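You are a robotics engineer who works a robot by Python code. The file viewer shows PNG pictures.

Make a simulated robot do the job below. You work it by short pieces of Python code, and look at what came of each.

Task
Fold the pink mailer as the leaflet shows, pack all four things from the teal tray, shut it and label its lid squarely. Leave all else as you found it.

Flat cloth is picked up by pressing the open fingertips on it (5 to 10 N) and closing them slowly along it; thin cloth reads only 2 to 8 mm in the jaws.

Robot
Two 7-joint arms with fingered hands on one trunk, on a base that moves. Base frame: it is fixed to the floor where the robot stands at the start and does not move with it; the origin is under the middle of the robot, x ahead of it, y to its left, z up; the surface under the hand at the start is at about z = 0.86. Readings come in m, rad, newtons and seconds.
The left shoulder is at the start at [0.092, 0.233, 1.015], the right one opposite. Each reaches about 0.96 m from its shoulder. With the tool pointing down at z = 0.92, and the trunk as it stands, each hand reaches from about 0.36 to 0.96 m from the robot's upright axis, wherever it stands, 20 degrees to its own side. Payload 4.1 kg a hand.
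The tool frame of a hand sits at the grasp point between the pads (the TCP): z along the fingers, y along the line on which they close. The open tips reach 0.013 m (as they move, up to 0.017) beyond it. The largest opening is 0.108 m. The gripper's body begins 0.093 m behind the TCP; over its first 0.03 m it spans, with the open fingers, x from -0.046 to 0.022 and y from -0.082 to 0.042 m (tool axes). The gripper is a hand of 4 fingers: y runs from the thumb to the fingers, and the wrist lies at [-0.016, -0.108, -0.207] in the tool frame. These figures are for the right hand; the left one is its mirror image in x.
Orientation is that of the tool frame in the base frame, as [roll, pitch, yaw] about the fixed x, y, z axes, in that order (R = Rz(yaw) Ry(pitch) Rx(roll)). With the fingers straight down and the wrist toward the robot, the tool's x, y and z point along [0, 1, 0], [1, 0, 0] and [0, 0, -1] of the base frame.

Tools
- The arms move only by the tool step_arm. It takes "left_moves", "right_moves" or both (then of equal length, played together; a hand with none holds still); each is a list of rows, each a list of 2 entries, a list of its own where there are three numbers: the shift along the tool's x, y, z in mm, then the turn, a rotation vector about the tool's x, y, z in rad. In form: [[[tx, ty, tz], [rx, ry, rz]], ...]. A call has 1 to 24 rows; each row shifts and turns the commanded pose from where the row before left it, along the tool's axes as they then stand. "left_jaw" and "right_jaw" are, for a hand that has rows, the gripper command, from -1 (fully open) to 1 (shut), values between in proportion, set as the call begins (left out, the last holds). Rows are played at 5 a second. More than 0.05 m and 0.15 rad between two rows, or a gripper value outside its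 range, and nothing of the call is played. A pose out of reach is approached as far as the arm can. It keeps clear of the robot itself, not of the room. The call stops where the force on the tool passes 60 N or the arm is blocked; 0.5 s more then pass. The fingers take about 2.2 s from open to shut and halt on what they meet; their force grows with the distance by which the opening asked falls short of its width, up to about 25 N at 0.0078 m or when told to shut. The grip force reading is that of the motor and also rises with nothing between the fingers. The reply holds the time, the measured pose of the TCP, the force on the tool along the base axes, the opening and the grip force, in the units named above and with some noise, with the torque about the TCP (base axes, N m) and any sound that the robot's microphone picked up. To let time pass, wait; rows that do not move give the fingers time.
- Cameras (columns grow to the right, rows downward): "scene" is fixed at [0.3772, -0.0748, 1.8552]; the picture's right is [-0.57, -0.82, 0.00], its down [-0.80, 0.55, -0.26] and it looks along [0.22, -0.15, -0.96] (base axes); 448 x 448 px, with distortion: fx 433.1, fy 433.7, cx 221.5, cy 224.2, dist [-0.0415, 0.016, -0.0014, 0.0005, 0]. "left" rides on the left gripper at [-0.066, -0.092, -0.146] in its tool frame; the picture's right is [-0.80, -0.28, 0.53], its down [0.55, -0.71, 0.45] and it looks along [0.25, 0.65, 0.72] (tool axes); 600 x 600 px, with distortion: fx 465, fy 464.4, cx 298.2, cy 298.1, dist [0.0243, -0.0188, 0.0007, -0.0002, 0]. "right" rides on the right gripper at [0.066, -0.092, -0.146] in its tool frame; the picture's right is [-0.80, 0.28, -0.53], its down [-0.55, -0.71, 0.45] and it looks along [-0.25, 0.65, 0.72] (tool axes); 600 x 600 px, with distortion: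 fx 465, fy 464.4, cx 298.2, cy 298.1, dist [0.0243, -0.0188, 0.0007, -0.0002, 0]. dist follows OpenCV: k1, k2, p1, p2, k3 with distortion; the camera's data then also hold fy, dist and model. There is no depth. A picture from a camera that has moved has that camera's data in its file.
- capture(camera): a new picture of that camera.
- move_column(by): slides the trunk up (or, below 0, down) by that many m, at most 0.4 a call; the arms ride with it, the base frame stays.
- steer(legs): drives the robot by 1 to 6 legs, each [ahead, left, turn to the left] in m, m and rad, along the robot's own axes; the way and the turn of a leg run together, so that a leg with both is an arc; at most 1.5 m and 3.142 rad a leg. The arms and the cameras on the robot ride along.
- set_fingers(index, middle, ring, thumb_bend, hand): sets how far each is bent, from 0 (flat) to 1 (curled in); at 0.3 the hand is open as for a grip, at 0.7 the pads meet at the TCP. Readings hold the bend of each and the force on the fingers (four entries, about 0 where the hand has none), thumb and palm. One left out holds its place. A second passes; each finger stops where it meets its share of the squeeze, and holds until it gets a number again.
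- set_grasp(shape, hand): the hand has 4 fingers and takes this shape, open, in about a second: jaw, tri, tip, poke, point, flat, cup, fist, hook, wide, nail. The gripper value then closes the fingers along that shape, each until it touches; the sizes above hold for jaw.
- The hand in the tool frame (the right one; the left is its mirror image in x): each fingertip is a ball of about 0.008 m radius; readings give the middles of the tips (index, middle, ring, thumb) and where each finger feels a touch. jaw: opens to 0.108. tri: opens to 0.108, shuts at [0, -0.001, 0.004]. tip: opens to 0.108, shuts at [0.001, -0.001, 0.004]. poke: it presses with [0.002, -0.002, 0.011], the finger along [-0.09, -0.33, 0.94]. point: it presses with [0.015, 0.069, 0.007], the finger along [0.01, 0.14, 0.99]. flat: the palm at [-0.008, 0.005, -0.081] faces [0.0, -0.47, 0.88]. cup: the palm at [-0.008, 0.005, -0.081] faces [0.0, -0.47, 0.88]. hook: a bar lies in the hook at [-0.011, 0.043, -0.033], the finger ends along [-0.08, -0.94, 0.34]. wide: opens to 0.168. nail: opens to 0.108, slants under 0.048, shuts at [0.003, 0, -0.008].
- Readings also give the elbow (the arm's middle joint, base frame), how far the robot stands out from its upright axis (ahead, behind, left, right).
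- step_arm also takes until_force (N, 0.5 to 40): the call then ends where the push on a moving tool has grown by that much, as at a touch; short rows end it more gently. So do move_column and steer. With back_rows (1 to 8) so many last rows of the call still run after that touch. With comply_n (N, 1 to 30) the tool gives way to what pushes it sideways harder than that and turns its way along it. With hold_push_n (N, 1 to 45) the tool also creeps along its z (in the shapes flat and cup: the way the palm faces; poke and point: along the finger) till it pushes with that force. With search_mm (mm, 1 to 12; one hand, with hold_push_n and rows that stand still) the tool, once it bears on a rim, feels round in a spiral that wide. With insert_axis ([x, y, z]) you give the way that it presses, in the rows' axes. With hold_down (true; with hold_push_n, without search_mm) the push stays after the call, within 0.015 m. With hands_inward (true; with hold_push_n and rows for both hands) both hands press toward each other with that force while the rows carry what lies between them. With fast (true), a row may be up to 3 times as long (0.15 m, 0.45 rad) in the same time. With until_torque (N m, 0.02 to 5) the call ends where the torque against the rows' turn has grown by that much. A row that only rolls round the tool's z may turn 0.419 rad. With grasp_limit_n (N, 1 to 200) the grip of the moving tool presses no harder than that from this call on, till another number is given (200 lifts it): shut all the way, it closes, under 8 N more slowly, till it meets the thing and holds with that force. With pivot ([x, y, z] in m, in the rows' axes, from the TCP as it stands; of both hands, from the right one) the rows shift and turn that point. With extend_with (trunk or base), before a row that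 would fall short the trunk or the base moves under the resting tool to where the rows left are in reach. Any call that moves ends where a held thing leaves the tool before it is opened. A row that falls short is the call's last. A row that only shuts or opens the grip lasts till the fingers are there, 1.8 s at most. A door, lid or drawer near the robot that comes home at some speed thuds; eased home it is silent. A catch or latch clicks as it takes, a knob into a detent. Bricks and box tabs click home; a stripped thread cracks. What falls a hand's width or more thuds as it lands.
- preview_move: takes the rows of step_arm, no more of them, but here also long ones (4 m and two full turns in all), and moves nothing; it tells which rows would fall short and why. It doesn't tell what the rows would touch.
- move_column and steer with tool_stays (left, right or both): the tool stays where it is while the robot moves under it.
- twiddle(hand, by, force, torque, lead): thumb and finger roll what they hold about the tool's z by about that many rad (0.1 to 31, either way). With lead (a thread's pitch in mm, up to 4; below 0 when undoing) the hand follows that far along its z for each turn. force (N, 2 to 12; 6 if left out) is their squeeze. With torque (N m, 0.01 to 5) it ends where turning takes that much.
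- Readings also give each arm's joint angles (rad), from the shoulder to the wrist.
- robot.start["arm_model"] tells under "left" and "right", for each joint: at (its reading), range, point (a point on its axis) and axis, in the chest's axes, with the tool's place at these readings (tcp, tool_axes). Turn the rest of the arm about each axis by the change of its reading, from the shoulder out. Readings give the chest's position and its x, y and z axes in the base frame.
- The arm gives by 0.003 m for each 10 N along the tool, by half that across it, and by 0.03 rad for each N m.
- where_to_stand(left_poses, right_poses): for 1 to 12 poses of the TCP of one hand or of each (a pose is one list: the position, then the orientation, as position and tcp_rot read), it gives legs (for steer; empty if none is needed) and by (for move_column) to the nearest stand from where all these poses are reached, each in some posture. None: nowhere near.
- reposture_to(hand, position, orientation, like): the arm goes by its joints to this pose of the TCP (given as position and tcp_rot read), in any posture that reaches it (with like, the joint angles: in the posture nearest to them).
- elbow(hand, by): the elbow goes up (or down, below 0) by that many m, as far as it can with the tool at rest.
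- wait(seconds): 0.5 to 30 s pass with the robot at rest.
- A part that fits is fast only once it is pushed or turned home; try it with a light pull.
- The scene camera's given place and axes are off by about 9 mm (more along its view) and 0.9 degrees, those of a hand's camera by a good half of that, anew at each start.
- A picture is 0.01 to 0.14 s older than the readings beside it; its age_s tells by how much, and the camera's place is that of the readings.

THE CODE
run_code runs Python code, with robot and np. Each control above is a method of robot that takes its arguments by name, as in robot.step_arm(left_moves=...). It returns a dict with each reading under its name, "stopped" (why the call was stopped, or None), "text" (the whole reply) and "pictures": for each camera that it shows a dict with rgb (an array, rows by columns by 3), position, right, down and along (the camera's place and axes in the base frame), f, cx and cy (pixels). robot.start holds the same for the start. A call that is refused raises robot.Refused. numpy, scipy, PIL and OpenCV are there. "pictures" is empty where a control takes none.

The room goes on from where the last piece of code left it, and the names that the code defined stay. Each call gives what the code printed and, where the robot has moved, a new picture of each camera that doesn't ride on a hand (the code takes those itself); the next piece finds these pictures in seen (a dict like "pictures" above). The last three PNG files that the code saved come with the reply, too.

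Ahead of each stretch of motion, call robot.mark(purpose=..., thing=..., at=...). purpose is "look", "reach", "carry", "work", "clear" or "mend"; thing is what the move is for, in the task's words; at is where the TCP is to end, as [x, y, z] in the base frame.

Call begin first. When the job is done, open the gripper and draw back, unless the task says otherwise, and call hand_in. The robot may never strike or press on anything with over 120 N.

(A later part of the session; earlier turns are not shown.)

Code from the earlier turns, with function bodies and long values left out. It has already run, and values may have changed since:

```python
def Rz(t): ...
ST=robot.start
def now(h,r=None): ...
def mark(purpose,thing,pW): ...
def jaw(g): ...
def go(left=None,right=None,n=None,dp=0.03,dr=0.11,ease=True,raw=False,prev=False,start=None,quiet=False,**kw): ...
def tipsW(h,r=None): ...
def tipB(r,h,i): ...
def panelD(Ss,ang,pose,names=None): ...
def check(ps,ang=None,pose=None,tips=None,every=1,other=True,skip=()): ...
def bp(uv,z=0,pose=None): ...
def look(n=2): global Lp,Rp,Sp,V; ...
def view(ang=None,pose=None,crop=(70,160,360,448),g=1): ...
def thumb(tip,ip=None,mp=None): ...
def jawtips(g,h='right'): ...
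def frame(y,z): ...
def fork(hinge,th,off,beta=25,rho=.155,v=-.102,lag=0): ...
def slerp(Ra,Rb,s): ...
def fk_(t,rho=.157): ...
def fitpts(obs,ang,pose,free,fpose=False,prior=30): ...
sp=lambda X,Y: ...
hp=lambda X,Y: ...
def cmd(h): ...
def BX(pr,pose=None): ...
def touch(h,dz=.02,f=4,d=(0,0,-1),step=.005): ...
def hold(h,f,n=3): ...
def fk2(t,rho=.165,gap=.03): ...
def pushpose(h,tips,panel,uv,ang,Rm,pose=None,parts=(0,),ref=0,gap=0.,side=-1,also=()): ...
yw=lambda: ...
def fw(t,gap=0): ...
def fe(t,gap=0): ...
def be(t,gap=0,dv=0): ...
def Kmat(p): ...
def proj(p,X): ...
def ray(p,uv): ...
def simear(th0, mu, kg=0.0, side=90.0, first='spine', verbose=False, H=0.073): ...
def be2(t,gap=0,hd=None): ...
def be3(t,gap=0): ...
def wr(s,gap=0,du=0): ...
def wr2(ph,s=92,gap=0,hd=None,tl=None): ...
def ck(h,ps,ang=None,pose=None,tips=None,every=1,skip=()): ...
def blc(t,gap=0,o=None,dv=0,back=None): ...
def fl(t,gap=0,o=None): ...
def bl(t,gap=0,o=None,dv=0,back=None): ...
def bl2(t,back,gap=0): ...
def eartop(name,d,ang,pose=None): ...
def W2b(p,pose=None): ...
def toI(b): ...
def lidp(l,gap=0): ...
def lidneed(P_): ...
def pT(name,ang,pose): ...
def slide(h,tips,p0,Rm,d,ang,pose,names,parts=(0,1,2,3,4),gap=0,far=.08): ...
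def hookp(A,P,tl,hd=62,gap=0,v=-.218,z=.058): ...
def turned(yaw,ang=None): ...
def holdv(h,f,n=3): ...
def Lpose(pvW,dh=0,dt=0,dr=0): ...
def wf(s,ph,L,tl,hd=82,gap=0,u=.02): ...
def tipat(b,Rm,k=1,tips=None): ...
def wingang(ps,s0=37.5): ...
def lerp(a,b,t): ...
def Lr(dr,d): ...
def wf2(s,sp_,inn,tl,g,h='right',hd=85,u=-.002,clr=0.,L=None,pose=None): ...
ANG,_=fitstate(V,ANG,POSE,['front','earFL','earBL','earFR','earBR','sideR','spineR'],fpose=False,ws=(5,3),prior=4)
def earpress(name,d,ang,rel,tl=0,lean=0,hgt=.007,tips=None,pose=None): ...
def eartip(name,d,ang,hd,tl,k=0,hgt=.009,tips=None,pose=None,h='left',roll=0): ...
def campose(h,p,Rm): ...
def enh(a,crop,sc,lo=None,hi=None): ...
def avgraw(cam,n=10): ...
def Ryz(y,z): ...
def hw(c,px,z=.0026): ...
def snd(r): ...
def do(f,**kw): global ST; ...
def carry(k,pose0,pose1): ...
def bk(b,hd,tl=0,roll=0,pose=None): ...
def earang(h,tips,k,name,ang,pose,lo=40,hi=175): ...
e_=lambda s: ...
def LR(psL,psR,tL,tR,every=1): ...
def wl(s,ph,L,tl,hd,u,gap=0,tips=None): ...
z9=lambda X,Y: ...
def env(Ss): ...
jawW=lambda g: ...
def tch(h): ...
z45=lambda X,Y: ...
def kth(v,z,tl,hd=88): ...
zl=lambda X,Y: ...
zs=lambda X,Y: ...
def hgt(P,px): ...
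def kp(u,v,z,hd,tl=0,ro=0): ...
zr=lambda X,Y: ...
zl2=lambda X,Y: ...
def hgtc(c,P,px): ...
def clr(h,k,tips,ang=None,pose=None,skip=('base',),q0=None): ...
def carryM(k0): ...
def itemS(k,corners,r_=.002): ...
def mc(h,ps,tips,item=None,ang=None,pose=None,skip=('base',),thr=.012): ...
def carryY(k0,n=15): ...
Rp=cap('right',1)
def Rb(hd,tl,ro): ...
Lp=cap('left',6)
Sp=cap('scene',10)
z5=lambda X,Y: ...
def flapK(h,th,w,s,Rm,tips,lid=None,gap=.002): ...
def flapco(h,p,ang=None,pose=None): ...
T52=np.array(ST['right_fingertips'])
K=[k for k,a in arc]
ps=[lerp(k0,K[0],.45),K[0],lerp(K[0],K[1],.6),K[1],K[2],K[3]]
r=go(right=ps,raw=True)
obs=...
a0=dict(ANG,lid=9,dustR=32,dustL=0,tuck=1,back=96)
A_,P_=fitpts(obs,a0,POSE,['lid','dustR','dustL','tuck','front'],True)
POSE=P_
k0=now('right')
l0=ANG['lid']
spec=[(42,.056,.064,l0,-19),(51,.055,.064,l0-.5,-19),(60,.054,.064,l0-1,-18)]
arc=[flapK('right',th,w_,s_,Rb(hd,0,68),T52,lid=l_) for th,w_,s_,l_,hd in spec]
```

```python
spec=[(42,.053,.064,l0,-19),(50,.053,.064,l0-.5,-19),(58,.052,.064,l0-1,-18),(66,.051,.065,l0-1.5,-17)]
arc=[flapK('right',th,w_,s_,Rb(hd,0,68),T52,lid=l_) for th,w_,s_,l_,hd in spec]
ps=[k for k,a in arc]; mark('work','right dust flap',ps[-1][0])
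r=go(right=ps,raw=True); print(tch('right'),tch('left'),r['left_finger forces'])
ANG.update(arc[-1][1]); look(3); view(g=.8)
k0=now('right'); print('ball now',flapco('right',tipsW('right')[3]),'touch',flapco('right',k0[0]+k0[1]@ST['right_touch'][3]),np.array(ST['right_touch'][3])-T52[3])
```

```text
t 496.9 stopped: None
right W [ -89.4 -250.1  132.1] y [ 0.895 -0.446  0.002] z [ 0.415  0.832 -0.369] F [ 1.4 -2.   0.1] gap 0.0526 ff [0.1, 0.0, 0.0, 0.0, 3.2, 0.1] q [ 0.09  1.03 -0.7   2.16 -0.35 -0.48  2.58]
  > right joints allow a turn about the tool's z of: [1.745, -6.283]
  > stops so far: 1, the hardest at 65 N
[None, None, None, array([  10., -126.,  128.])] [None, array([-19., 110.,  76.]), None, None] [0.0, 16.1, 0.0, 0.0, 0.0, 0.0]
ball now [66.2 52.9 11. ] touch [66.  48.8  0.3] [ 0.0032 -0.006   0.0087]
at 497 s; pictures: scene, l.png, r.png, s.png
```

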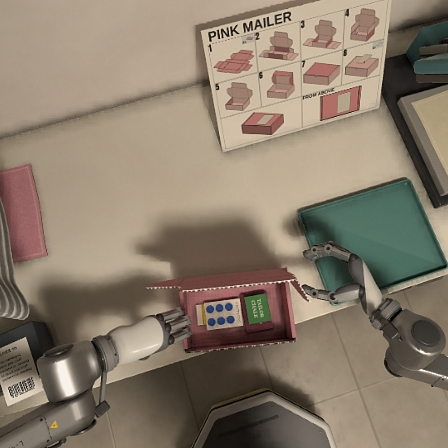

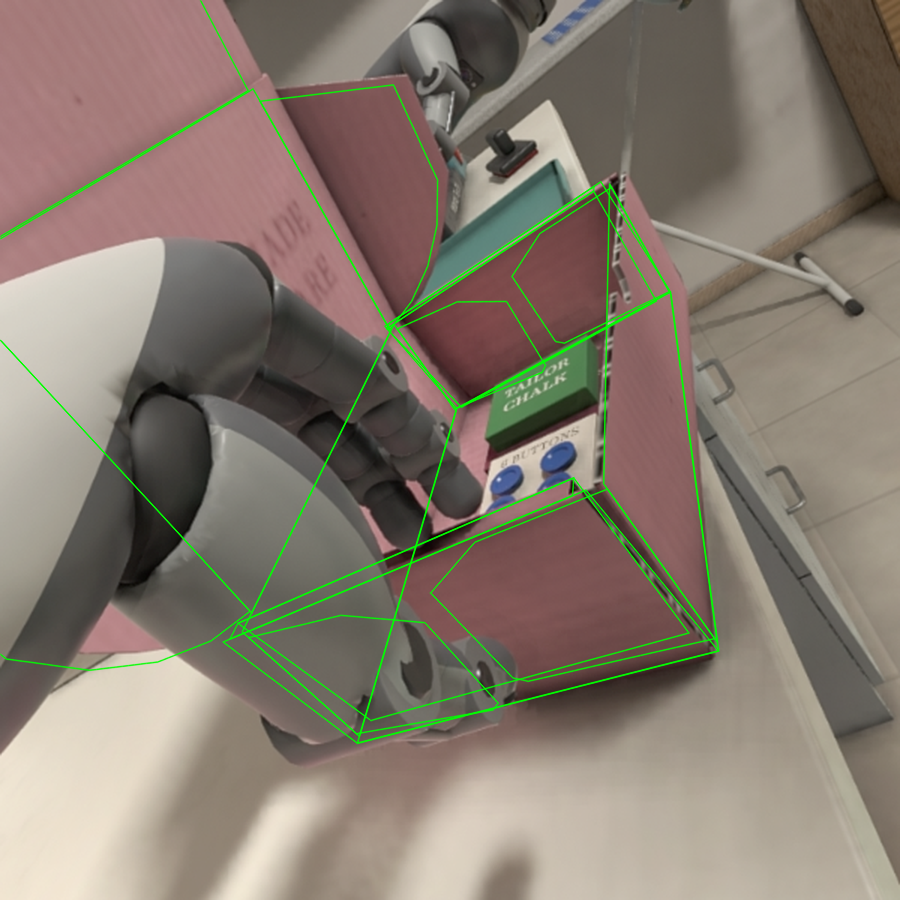

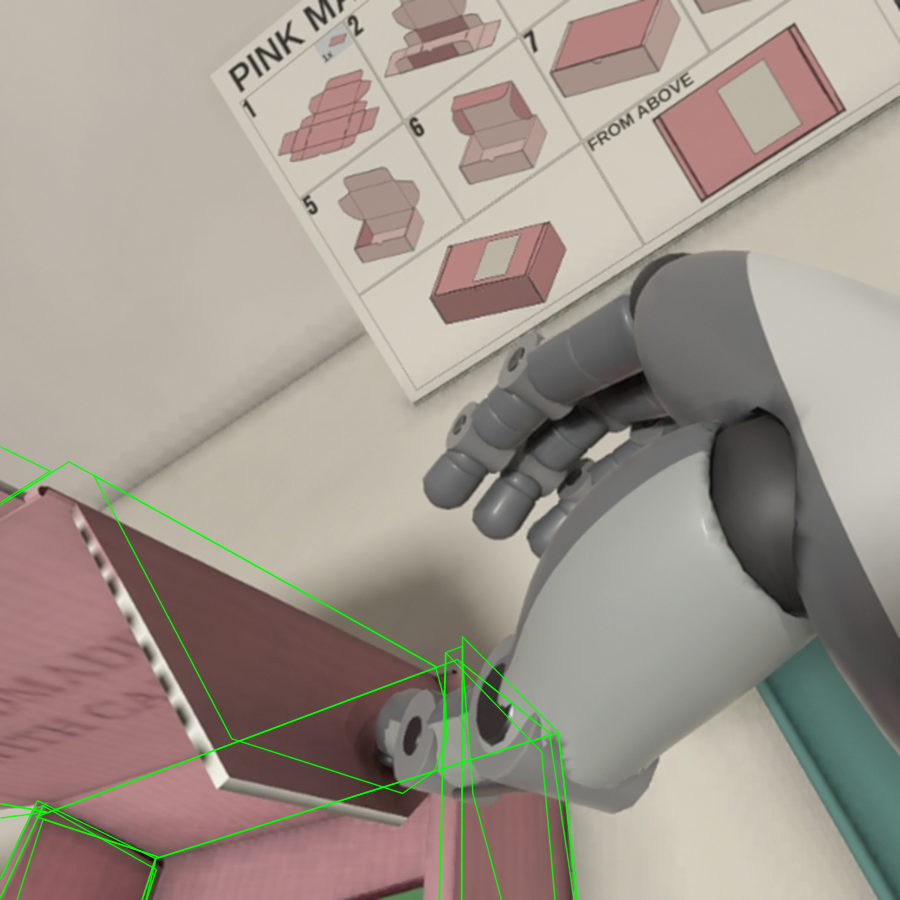

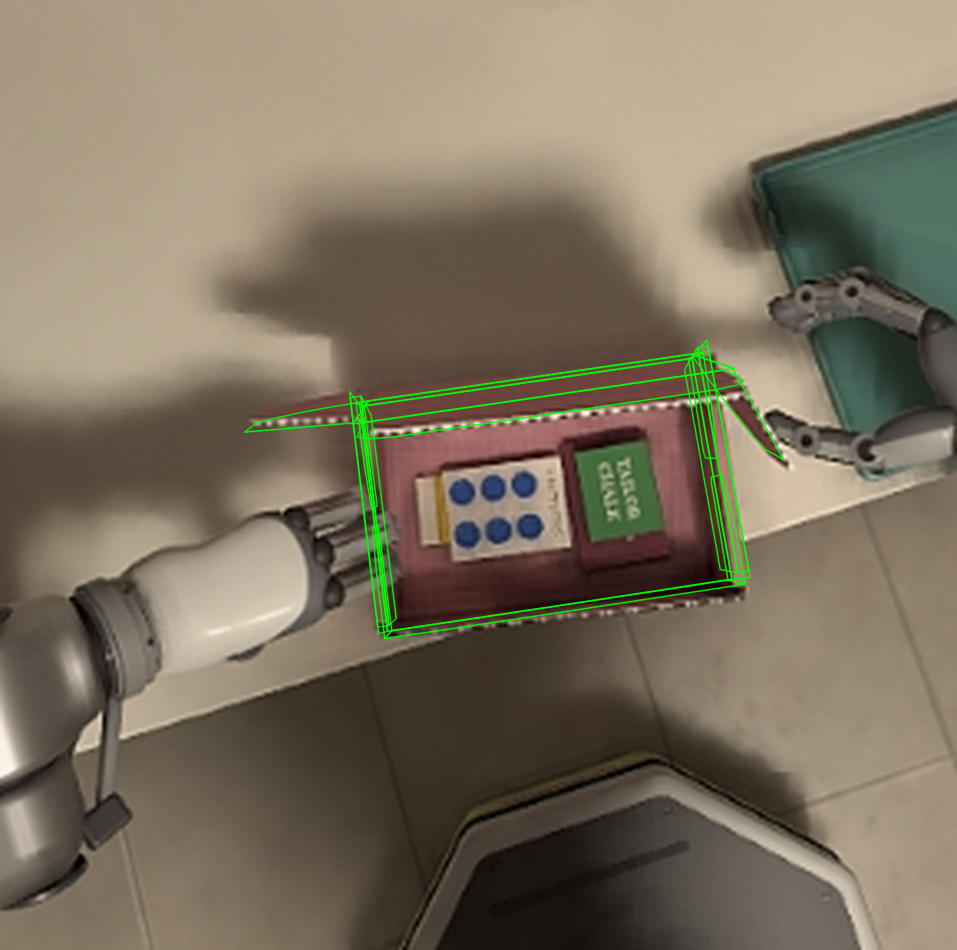

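```python
obs=[(Sp,'dustL',(.2629,.169),sp(250,423)),(Sp,'dustR',(.2629,-.169),sp(788,467)),(Sp,'front',(-.1465,.114),sp(386,634)),(Sp,'front',(-.1465,-.114),sp(745,598)),
(Rp,'dustR',(.2629,-.169),hp(222,784)),(Rp,'dustR',(.286,-.1055),hp(77,513)),
(Lp,'lid',(.292,-.1055),hp(264,73)),(Lp,'dustR',(.2629,-.169),hp(407,75)),(Lp,'base',(-.076,.117),hp(718,651)),(Lp,'front',(-.1465,-.114),hp(622,174)),(Lp,'front',(-.1465,.114),hp(601,476)),(Sp,'tuck',(.359,0),sp(556,414))]
a0=dict(ANG,back=94)
A_,P_=fitpts(obs,a0,POSE,['lid','dustR','dustL','tuck','front'],True); POSE=P_; ANG.update(A_); yb=np.degrees(POSE[2])
k0=now('right'); print('ball now',flapco('right',tipsW('right')[3]),'touch',flapco('right',k0[0]+k0[1]@ST['right_touch'][3]))
l0=ANG['lid']
spec=[(76,.049,.066,l0-2,-13),(87,.048,.067,l0-4,-11),(98,.047,.068,l0-6,-8),(109,.046,.069,l0-8,-6),(120,.046,.07,l0-9,-4)]
arc=[flapK('right',th,w_,s_,Rb(hd,0,68),T52,lid=l_,gap=.001) for th,w_,s_,l_,hd in spec]
print((W2b(k0[0])*1e3).round(),(W2b(tipsW('right')[3])*1e3).round(),np.degrees(np.arctan2(k0[1][1,1],k0[1][0,1]))-yb)
for k,a in arc: print((W2b(k[0])*1e3).round(),(W2b(k[0]+k[1]@T52[3])*1e3).round(),(W2b(k[0]+k[1]@T52[1])*1e3).round(),flapco('right',k[0]+k[1]@T52[3],a),clr('right',k,T52,a,skip=('base','dustR'))[0])
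go(right=[k for k,a in arc],raw=True,prev=True);
print([(bp(c)[:2]*1e3).round() for c in ((-.076,.117),(-.076,-.117),(.076,-.117),(.076,.117))])
```

```text
res [-0.7  0.  -0.1  2.7 -1.9  1.7  0.1 -0.7  1.1  0.3  2.  -3.9  0.3  0.9 -0.1 -0.1  0.8  0.6  0.2  0.3  0.2  2.6  0.8 -0.1] pose [-114.2  -96.8] -10.98 {'lid': np.float64(9.5), 'dustR': np.float64(65.4), 'dustL': np.float64(-3.5), 'tuck': np.float64(-1.3), 'front': np.float64(88.3)}
ball now [64.8 45.  12.1] touch [64.8 41.2  1.3]
[  54. -146.  132.] [  21. -135.  128.] -15.478378015394856
[  45. -138.  133.] [  14. -128.  130.] [  78. -146.  122.] [66. 49. 11.] {'lid': 31, 'sideR': 43, 'spineR': 43}
[  44. -128.  136.] [  13. -119.  132.] [  78. -134.  125.] [67. 48. 11.] {'lid': 20, 'sideR': 37, 'spineR': 37}
[  46. -117.  139.] [  14. -110.  135.] [  80. -122.  128.] [68. 47. 11.] {'lid': 12, 'sideR': 33, 'spineR': 33}
[  49. -107.  142.] [  18. -100.  138.] [  83. -110.  131.] [69.  46.  10.5] {'lid': 10, 'sideR': 33, 'spineR': 34}
[ 52. -97. 144.] [ 20. -92. 140.] [ 86. -99. 133.] [70. 46. 11.] {'lid': 12, 'sideR': 36, 'spineR': 37}
5 rows every row is in reach
right fingertips at the last pose, as now bent (base frame): [[0.451, -0.265, 1.007], [0.448, -0.271, 0.99], [0.444, -0.28, 0.975], [0.391, -0.233, 0.997]]
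[array([-167.,   33.]), array([-211., -197.]), array([ -62., -226.]), array([-17.,   4.])]
at 497 s; pictures: scene
```

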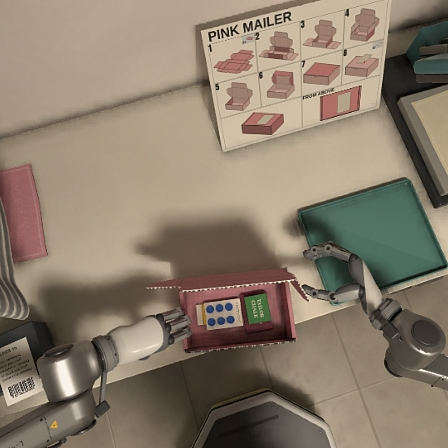

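```python
spec=[(76,.047,.066,l0-2,-11),(87,.046,.067,l0-4,-6),(98,.045,.068,l0-6.5,-2),(109,.044,.069,l0-9,1),(120,.044,.07,l0-11,2)]
arc=[flapK('right',th,w_,s_,Rb(hd,0,68),T52,lid=l_,gap=.001) for th,w_,s_,l_,hd in spec]
ps=[k for k,a in arc]; mark('work','right dust flap',ps[-1][0])
print([clr('right',k,T52,a,skip=('base','dustR'))[0] for k,a in arc[2:]])
r=go(right=ps,raw=True); print(tch('right'),tch('left'),r['left_finger forces'])
ANG.update(arc[-1][1]); look(3); view(g=.8)
```

```text
[{'lid': 12, 'sideR': 32, 'spineR': 33}, {'lid': 13, 'sideR': 35, 'spineR': 37}, {'lid': 14, 'sideR': 41, 'innerR': 41}]
t 498.6 stopped: None
right W [ -76.2 -200.5  143.8] y [ 0.989 -0.15   0.005] z [ 0.141  0.916 -0.375] F [ 0.1 -2.2  0.1] gap 0.0544 ff [0.0, 0.1, 0.0, 0.0, 2.0, 0.1] q [ 0.35  1.11 -0.88  2.06 -0.17 -0.22  2.49]
  > right joints allow a turn about the tool's z of: [2.967, -6.283]
  > stops so far: 1, the hardest at 65 N
[None, None, None, array([ 20., -86., 140.])] [None, array([-17., 110.,  76.]), None, None] [0.0, 16.0, 0.0, 0.0, 0.1, 0.0]
at 499 s; pictures: scene, l.png, r.png, s.png
```

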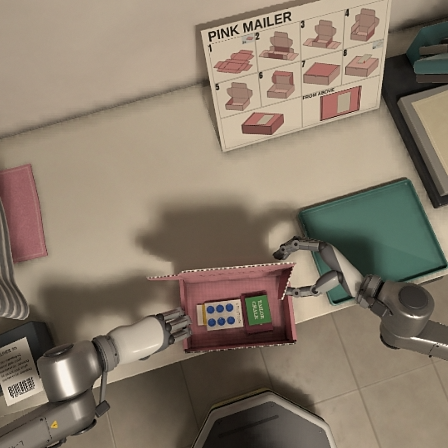

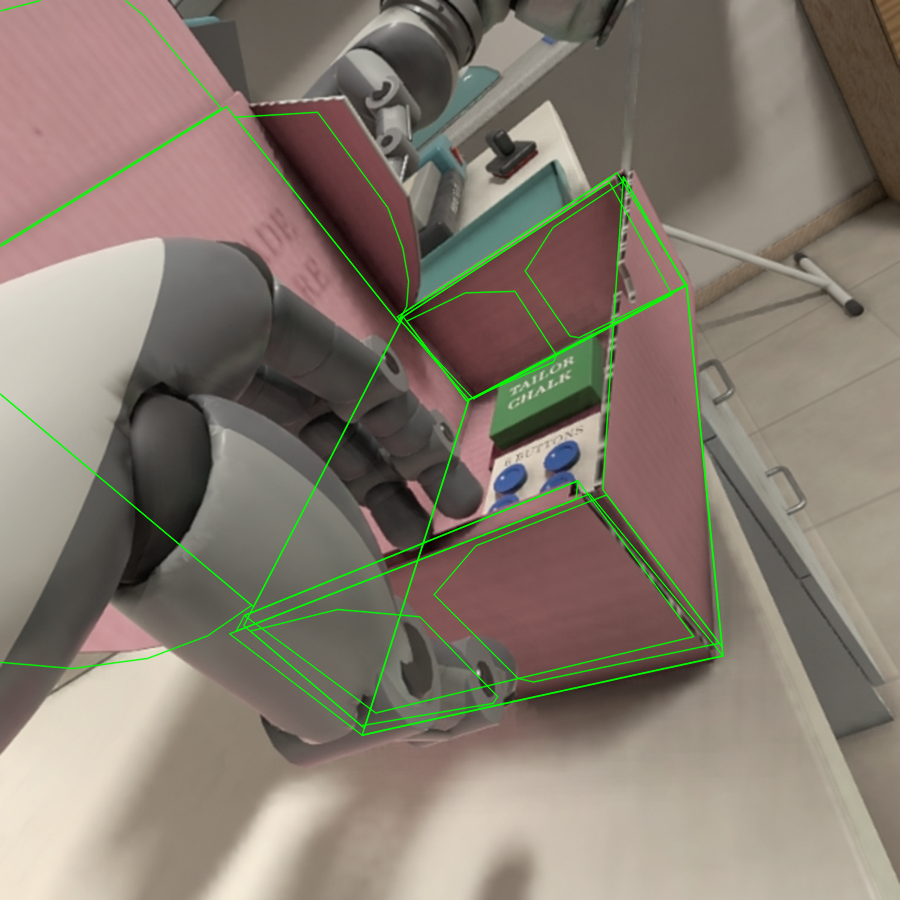

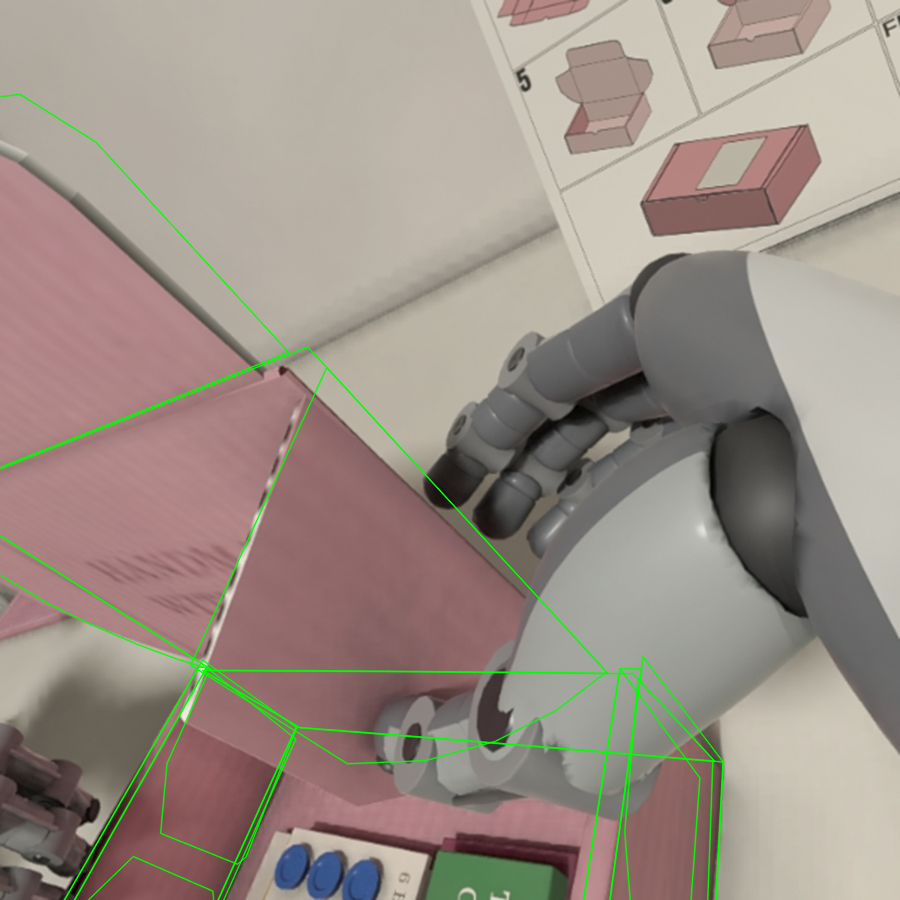

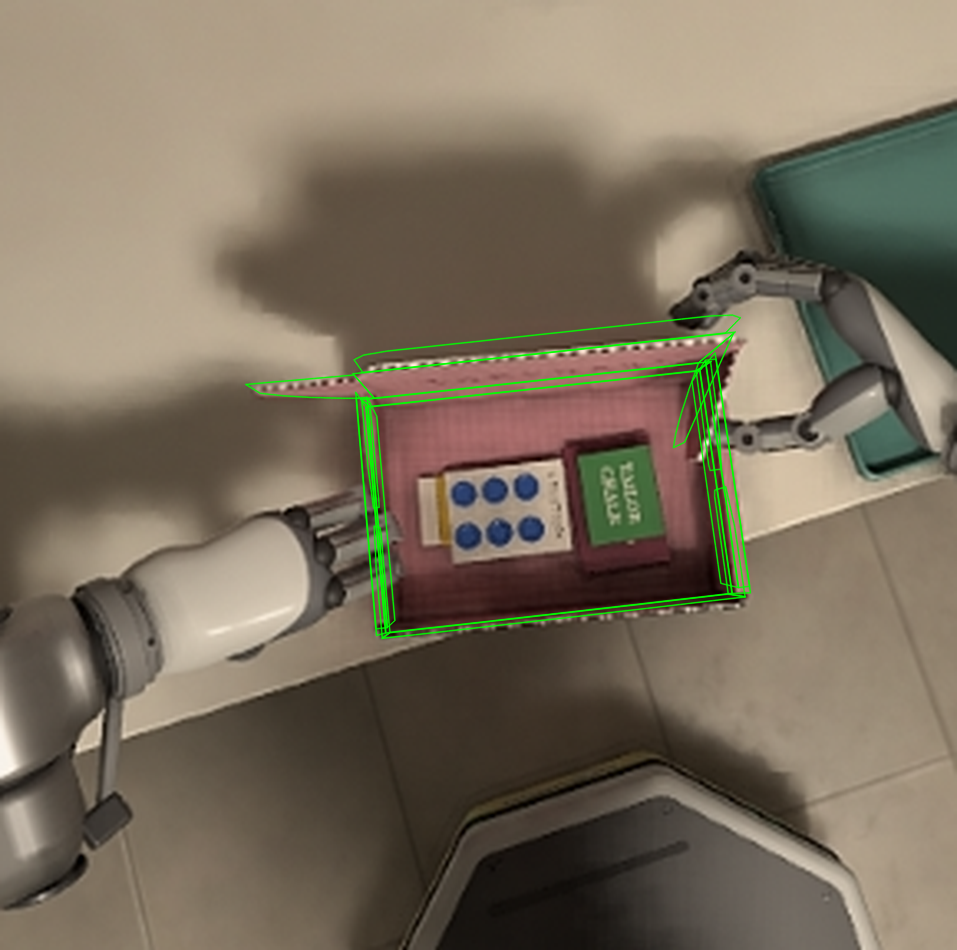

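```python
obs=[(Sp,'dustL',(.2629,.169),sp(248,386)),(Sp,'dustR',(.2629,-.169),sp(700,461)),(Sp,'front',(-.1465,.114),sp(386,634)),(Sp,'front',(-.1465,-.114),sp(745,602)),
(Rp,'dustR',(.2629,-.169),hp(184,720)),(Rp,'dustR',(.286,-.1055),hp(303,397)),(Rp,'dustR',(.2114,-.169),hp(358,805)),
(Lp,'lid',(.292,-.1055),hp(238,92)),(Lp,'dustR',(.2629,-.169),hp(345,98)),(Lp,'base',(-.076,.117),hp(718,651)),(Lp,'front',(-.1465,-.114),hp(628,173)),(Lp,'front',(-.1465,.114),hp(601,476)),(Sp,'tuck',(.359,0),sp(548,353))]
a0=dict(ANG,back=92,dustR=112,lid=2)
A_,P_=fitpts(obs,a0,POSE,['lid','dustR','dustL','tuck','front'],True); POSE=P_; ANG.update(A_); yb=np.degrees(POSE[2])
def lidco(p,ang=None,pose=None):
    "point in lid coordinates: s, v, height over the inner face (mm)"
    q=np.linalg.inv(pT('lid',ANG if ang is None else ang,POSE if pose is None else pose))@np.r_[p,1]; return (np.array([q[0]-.148,q[1],q[2]])*1e3).round(1)
k0=now('right'); print('ball',flapco('right',tipsW('right')[3]),'touch',flapco('right',k0[0]+k0[1]@ST['right_touch'][3]),[lidco(t).tolist() for t in tipsW('right')],ST['right_fingertips'])
print(np.degrees(np.arctan2(k0[1][1,1],k0[1][0,1]))-yb)
```

```text
res [ 0.2  0.  -1.4 -0.4 -2.2  1.6  0.1 -0.5  1.4  0.8  2.   0.   0.3  0.3  0.3  0.4 -0.6  0.3  3.   0.8 -0.1  0.   0.1  3.2  2.4 -0.1] pose [-118.3  -96.6] -11.69 {'lid': np.float64(3.3), 'dustR': np.float64(114.4), 'dustL': np.float64(-6.8), 'tuck': np.float64(-2.6), 'front': np.float64(90.6)}
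ball [70.4 42.5  5.9] touch [70.  46.2 -1.2] [[73.5, -84.3, -28.2], [56.9, -91.2, -28.3], [41.3, -102.0, -28.5], [70.4, -93.3, 41.1]] [[0.0081, 0.033, 0.0045], [-0.0099, 0.0341, 0.0043], [-0.0283, 0.0351, 0.0], [-0.0024, -0.0362, 0.003]]
3.0786073498028337
at 499 s; pictures: none, as the robot has not moved
```

```python
k0=now('right'); eV=Rz(POSE[2])@[0,1,0]; eU=Rz(POSE[2])@[1,0,0]
ps=[(k0[0]+eV*a+eU*b,k0[1]) for a,b in ((.002,-.001),(.006,-.002),(.011,-.003),(.016,-.003))]
mark('work','right dust flap',ps[-1][0]+eV*.016)
r=go(right=ps,raw=True,right_jaw=jaw(.034)); print([lidco(t).tolist() for t in tipsW('right')],r['right_fingertips'],tch('right'))
ANG['dustR']=135; look(3); view(g=.8)
```

```text
t 499.9 stopped: None
right W [ -75.5 -184.9  144. ] y [ 0.988 -0.153  0.004] z [ 0.143  0.915 -0.376] F [-0.1 -2.3 -0.5] gap 0.0367 ff [0.5, 0.0, 0.5, 0.0, 1.9, 0.0] q [ 0.37  1.08 -0.91  2.07 -0.17 -0.26  2.48]
  > right joints allow a turn about the tool's z of: [2.967, -6.283]
  > stops so far: 1, the hardest at 65 N
[[74.9, -69.7, -15.2], [58.2, -76.7, -18.0], [43.9, -86.6, -13.1], [70.3, -78.4, 32.8]] [[0.0081, 0.0222, 0.0043], [-0.0098, 0.0261, 0.0038], [-0.0271, 0.022, 0.0003], [-0.0025, -0.0255, 0.0018]] [array([ 76., -70., 149.]), None, array([ 76., -87., 118.]), array([ 41., -73., 142.])]
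at 500 s; pictures: scene, l.png, r.png, s.png
```

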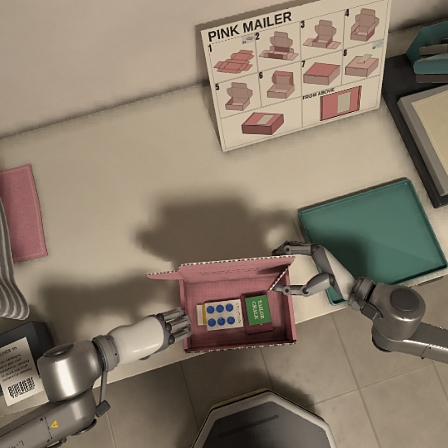

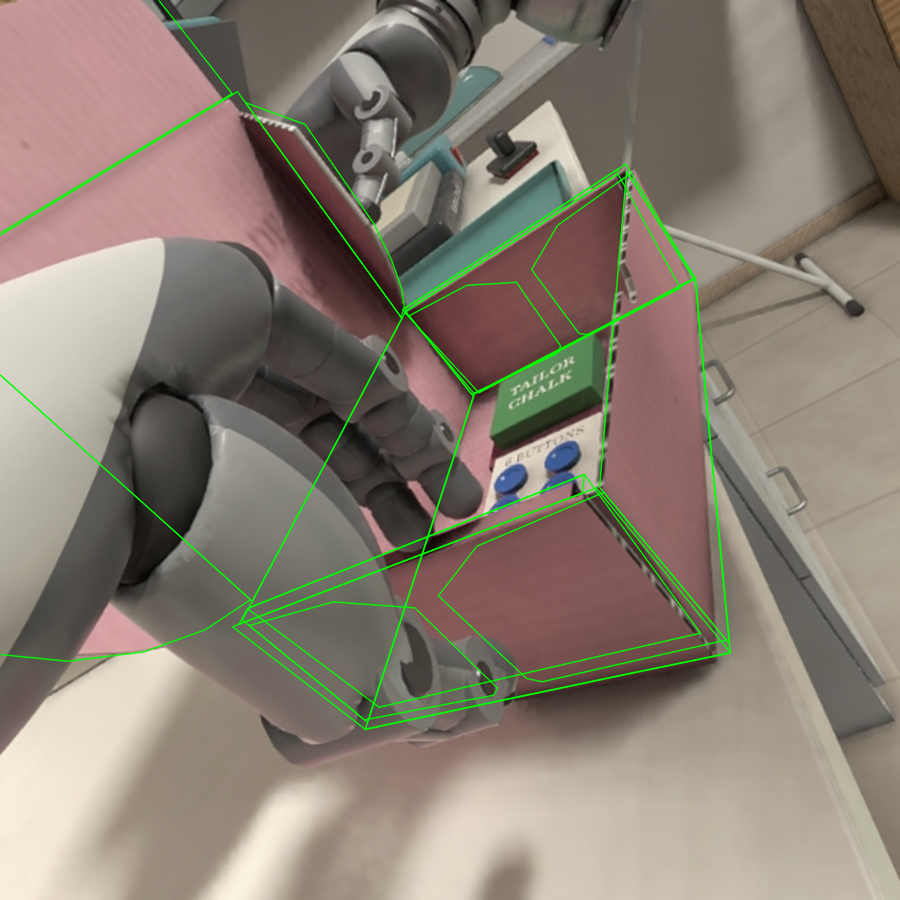

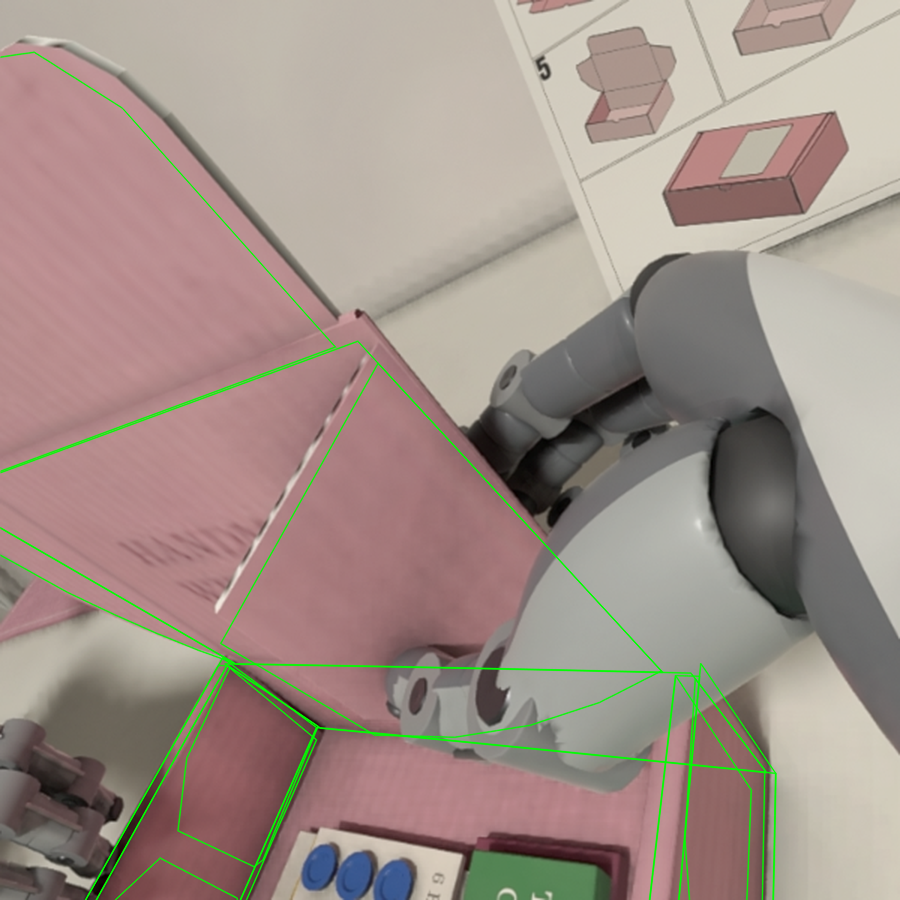

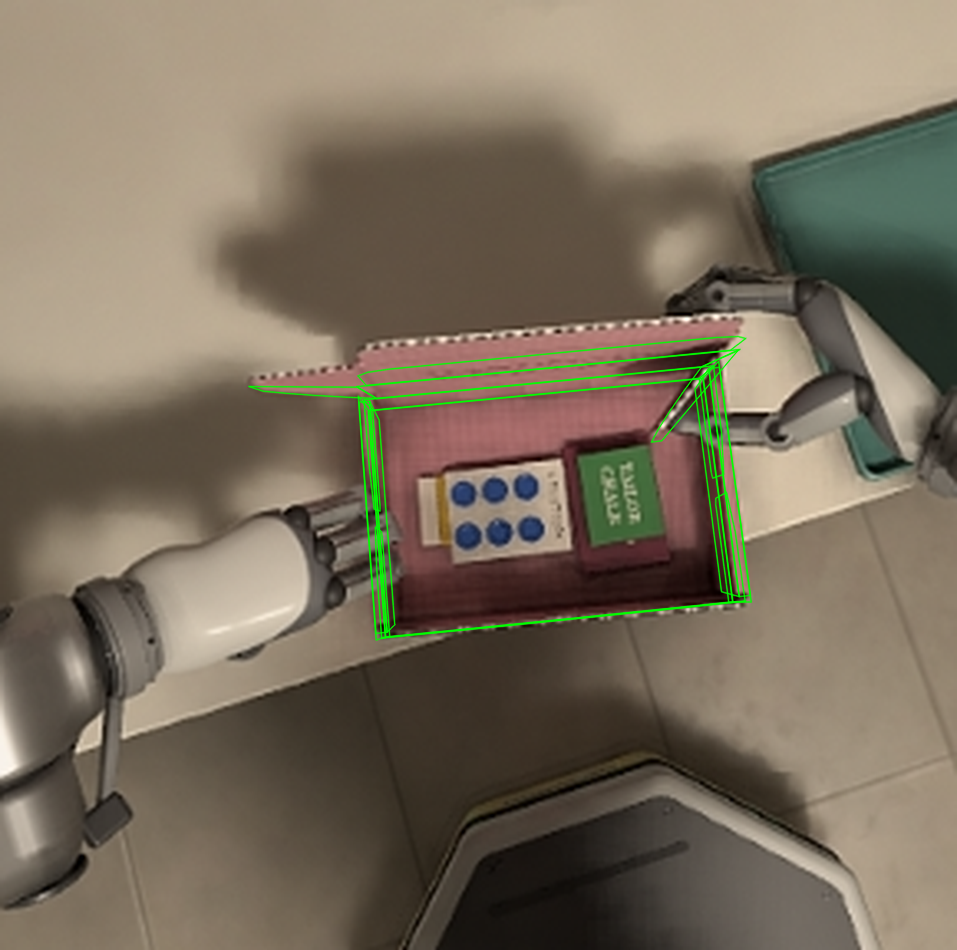

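```python
k0=now('right')
ps=[(k0[0]+eV*a+eU*b,k0[1]) for a,b in ((.004,0),(.009,0),(.013,0),(.015,0))]
r=go(right=ps,raw=True,right_jaw=jaw(.018)); print([lidco(t).tolist() for t in tipsW('right')],r['right_fingertips'],tch('right'))
POSE[0]+=.003; ANG.update(dustR=158,front=88,lid=1,dustL=-2,tuck=0); look(3); view(g=.8)
```

```text
t 501.2 stopped: None
right W [ -72.2 -169.7  142.5] y [ 0.988 -0.157  0.004] z [ 0.147  0.915 -0.375] F [ 1.2 -1.  -0.7] gap 0.0192 ff [4.1, 0.8, 0.0, 0.1, 3.6, 0.0] q [ 0.42  1.06 -0.96  2.07 -0.22 -0.3   2.54]
  > right joints allow a turn about the tool's z of: [2.967, -6.283]
  > stops so far: 1, the hardest at 65 N
[[74.8, -55.8, -3.3], [57.8, -62.2, -6.1], [43.1, -72.8, -10.3], [71.1, -62.3, 16.8]] [[0.008, 0.0102, 0.0032], [-0.0099, 0.0142, 0.0034], [-0.0273, 0.0191, -0.0013], [0.0008, -0.0098, 0.0001]] [array([ 66., -57., 149.]), array([ 68., -63., 131.]), None, array([ 58., -61., 144.])]
at 501 s; pictures: scene, l.png, r.png, s.png
```

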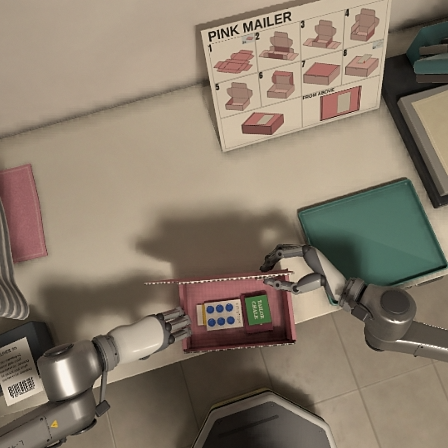

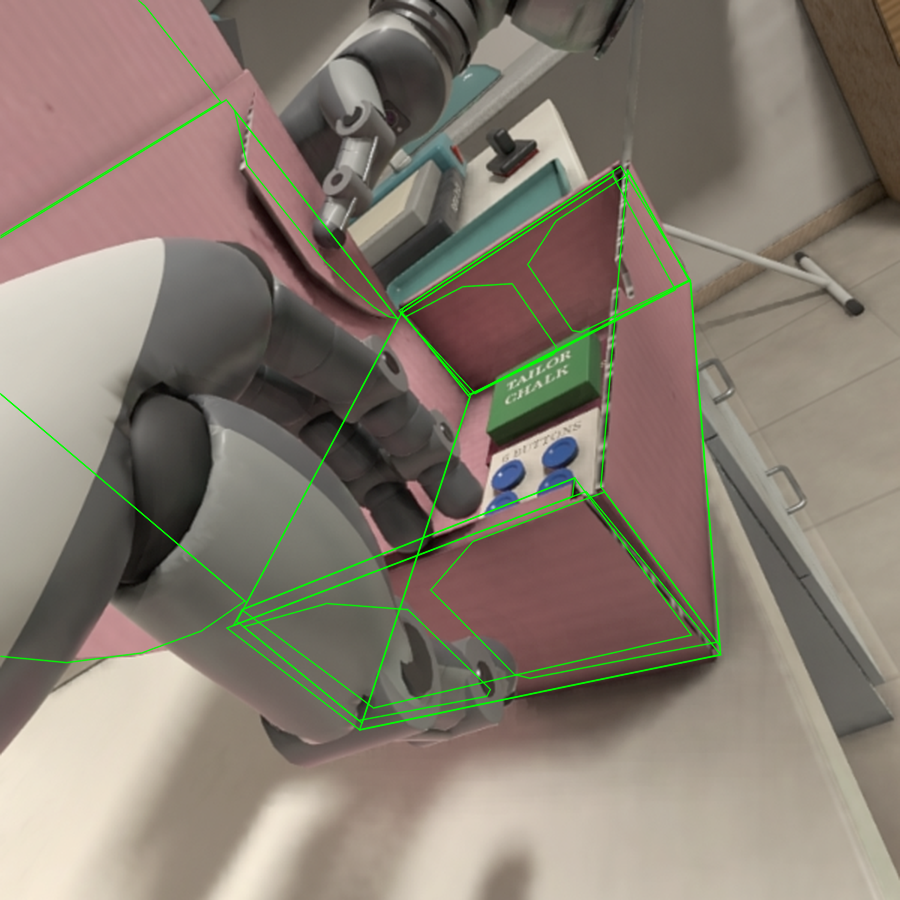

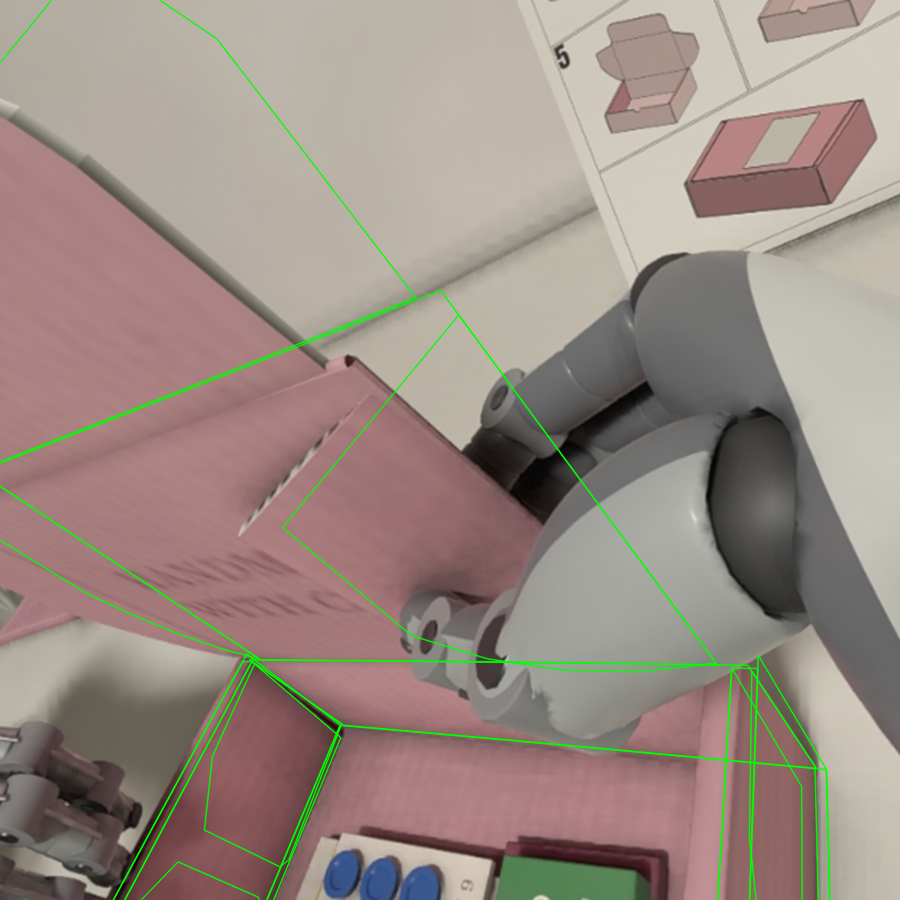

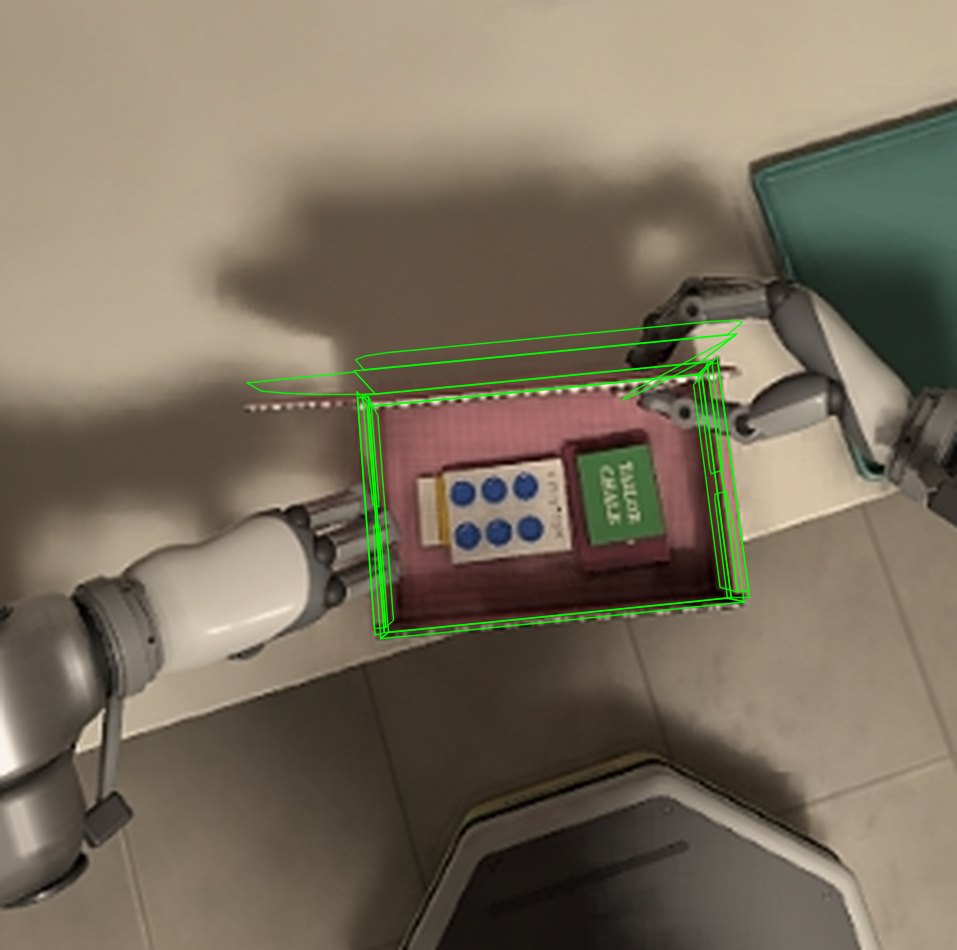

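```python
r=holdv('left',3,5); print(r['left_finger forces'],tch('left'))
pl,Rl=now('left'); piv=pl+Rl@ST['left_touch'][1] if ST.get('left_touch') else tipsW('left')[1]; print(piv)
k0=now('right')
def about(k,c,a): 
    c=np.r_[c[:2],0]; return (c+Rz(np.radians(a))@(k[0]-c),Rz(np.radians(a))@k[1])
k1=(k0[0]+eU*.011,k0[1])
ps=[lerp(k0,k1,.5),k1]+[about(k1,piv,a) for a in (2,4.5,7,9.5,11.5,12.5)]
mark('mend','pink mailer',ps[-1][0])
r=go(right=ps,raw=True); print(r['left_finger forces'],r['right_fingertips'])
P0_=list(POSE); c_=about((np.r_[POSE[:2],0],np.eye(3)),piv,12)[0]; POSE=[c_[0],c_[1],POSE[2]+np.radians(12)]; ANG.update(dustR=172,lid=0)
look(3); view(g=.8)
```

```text
[0.0, 3.0, 0.0, 0.0, 0.1, 0.0] [None, array([-17., 112.,  78.]), None, None]
[-0.1094  0.0166  0.0777]
t 505.3 stopped: None
right W [ -21.1 -157.6  142.2] y [0.998 0.059 0.003] z [-0.054  0.925 -0.375] F [-1.6 -1.   0.8] gap 0.0146 ff [0.5, 0.0, 0.0, 0.0, 1.5, 0.0] q [ 0.68  1.05 -1.13  1.81 -0.05  0.04  2.47]
  > right joints allow a turn about the tool's z of: [1.047, -6.283]
  > stops so far: 1, the hardest at 65 N
[0.5, 2.4, 0.0, 0.0, 0.0, 0.0] [[0.0091, 0.0122, 0.0036], [-0.01, 0.0139, 0.004], [-0.0262, 0.019, 0.0005], [-0.0011, -0.0183, 0.0033]]
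at 505 s; pictures: scene, l.png, r.png, s.png
```

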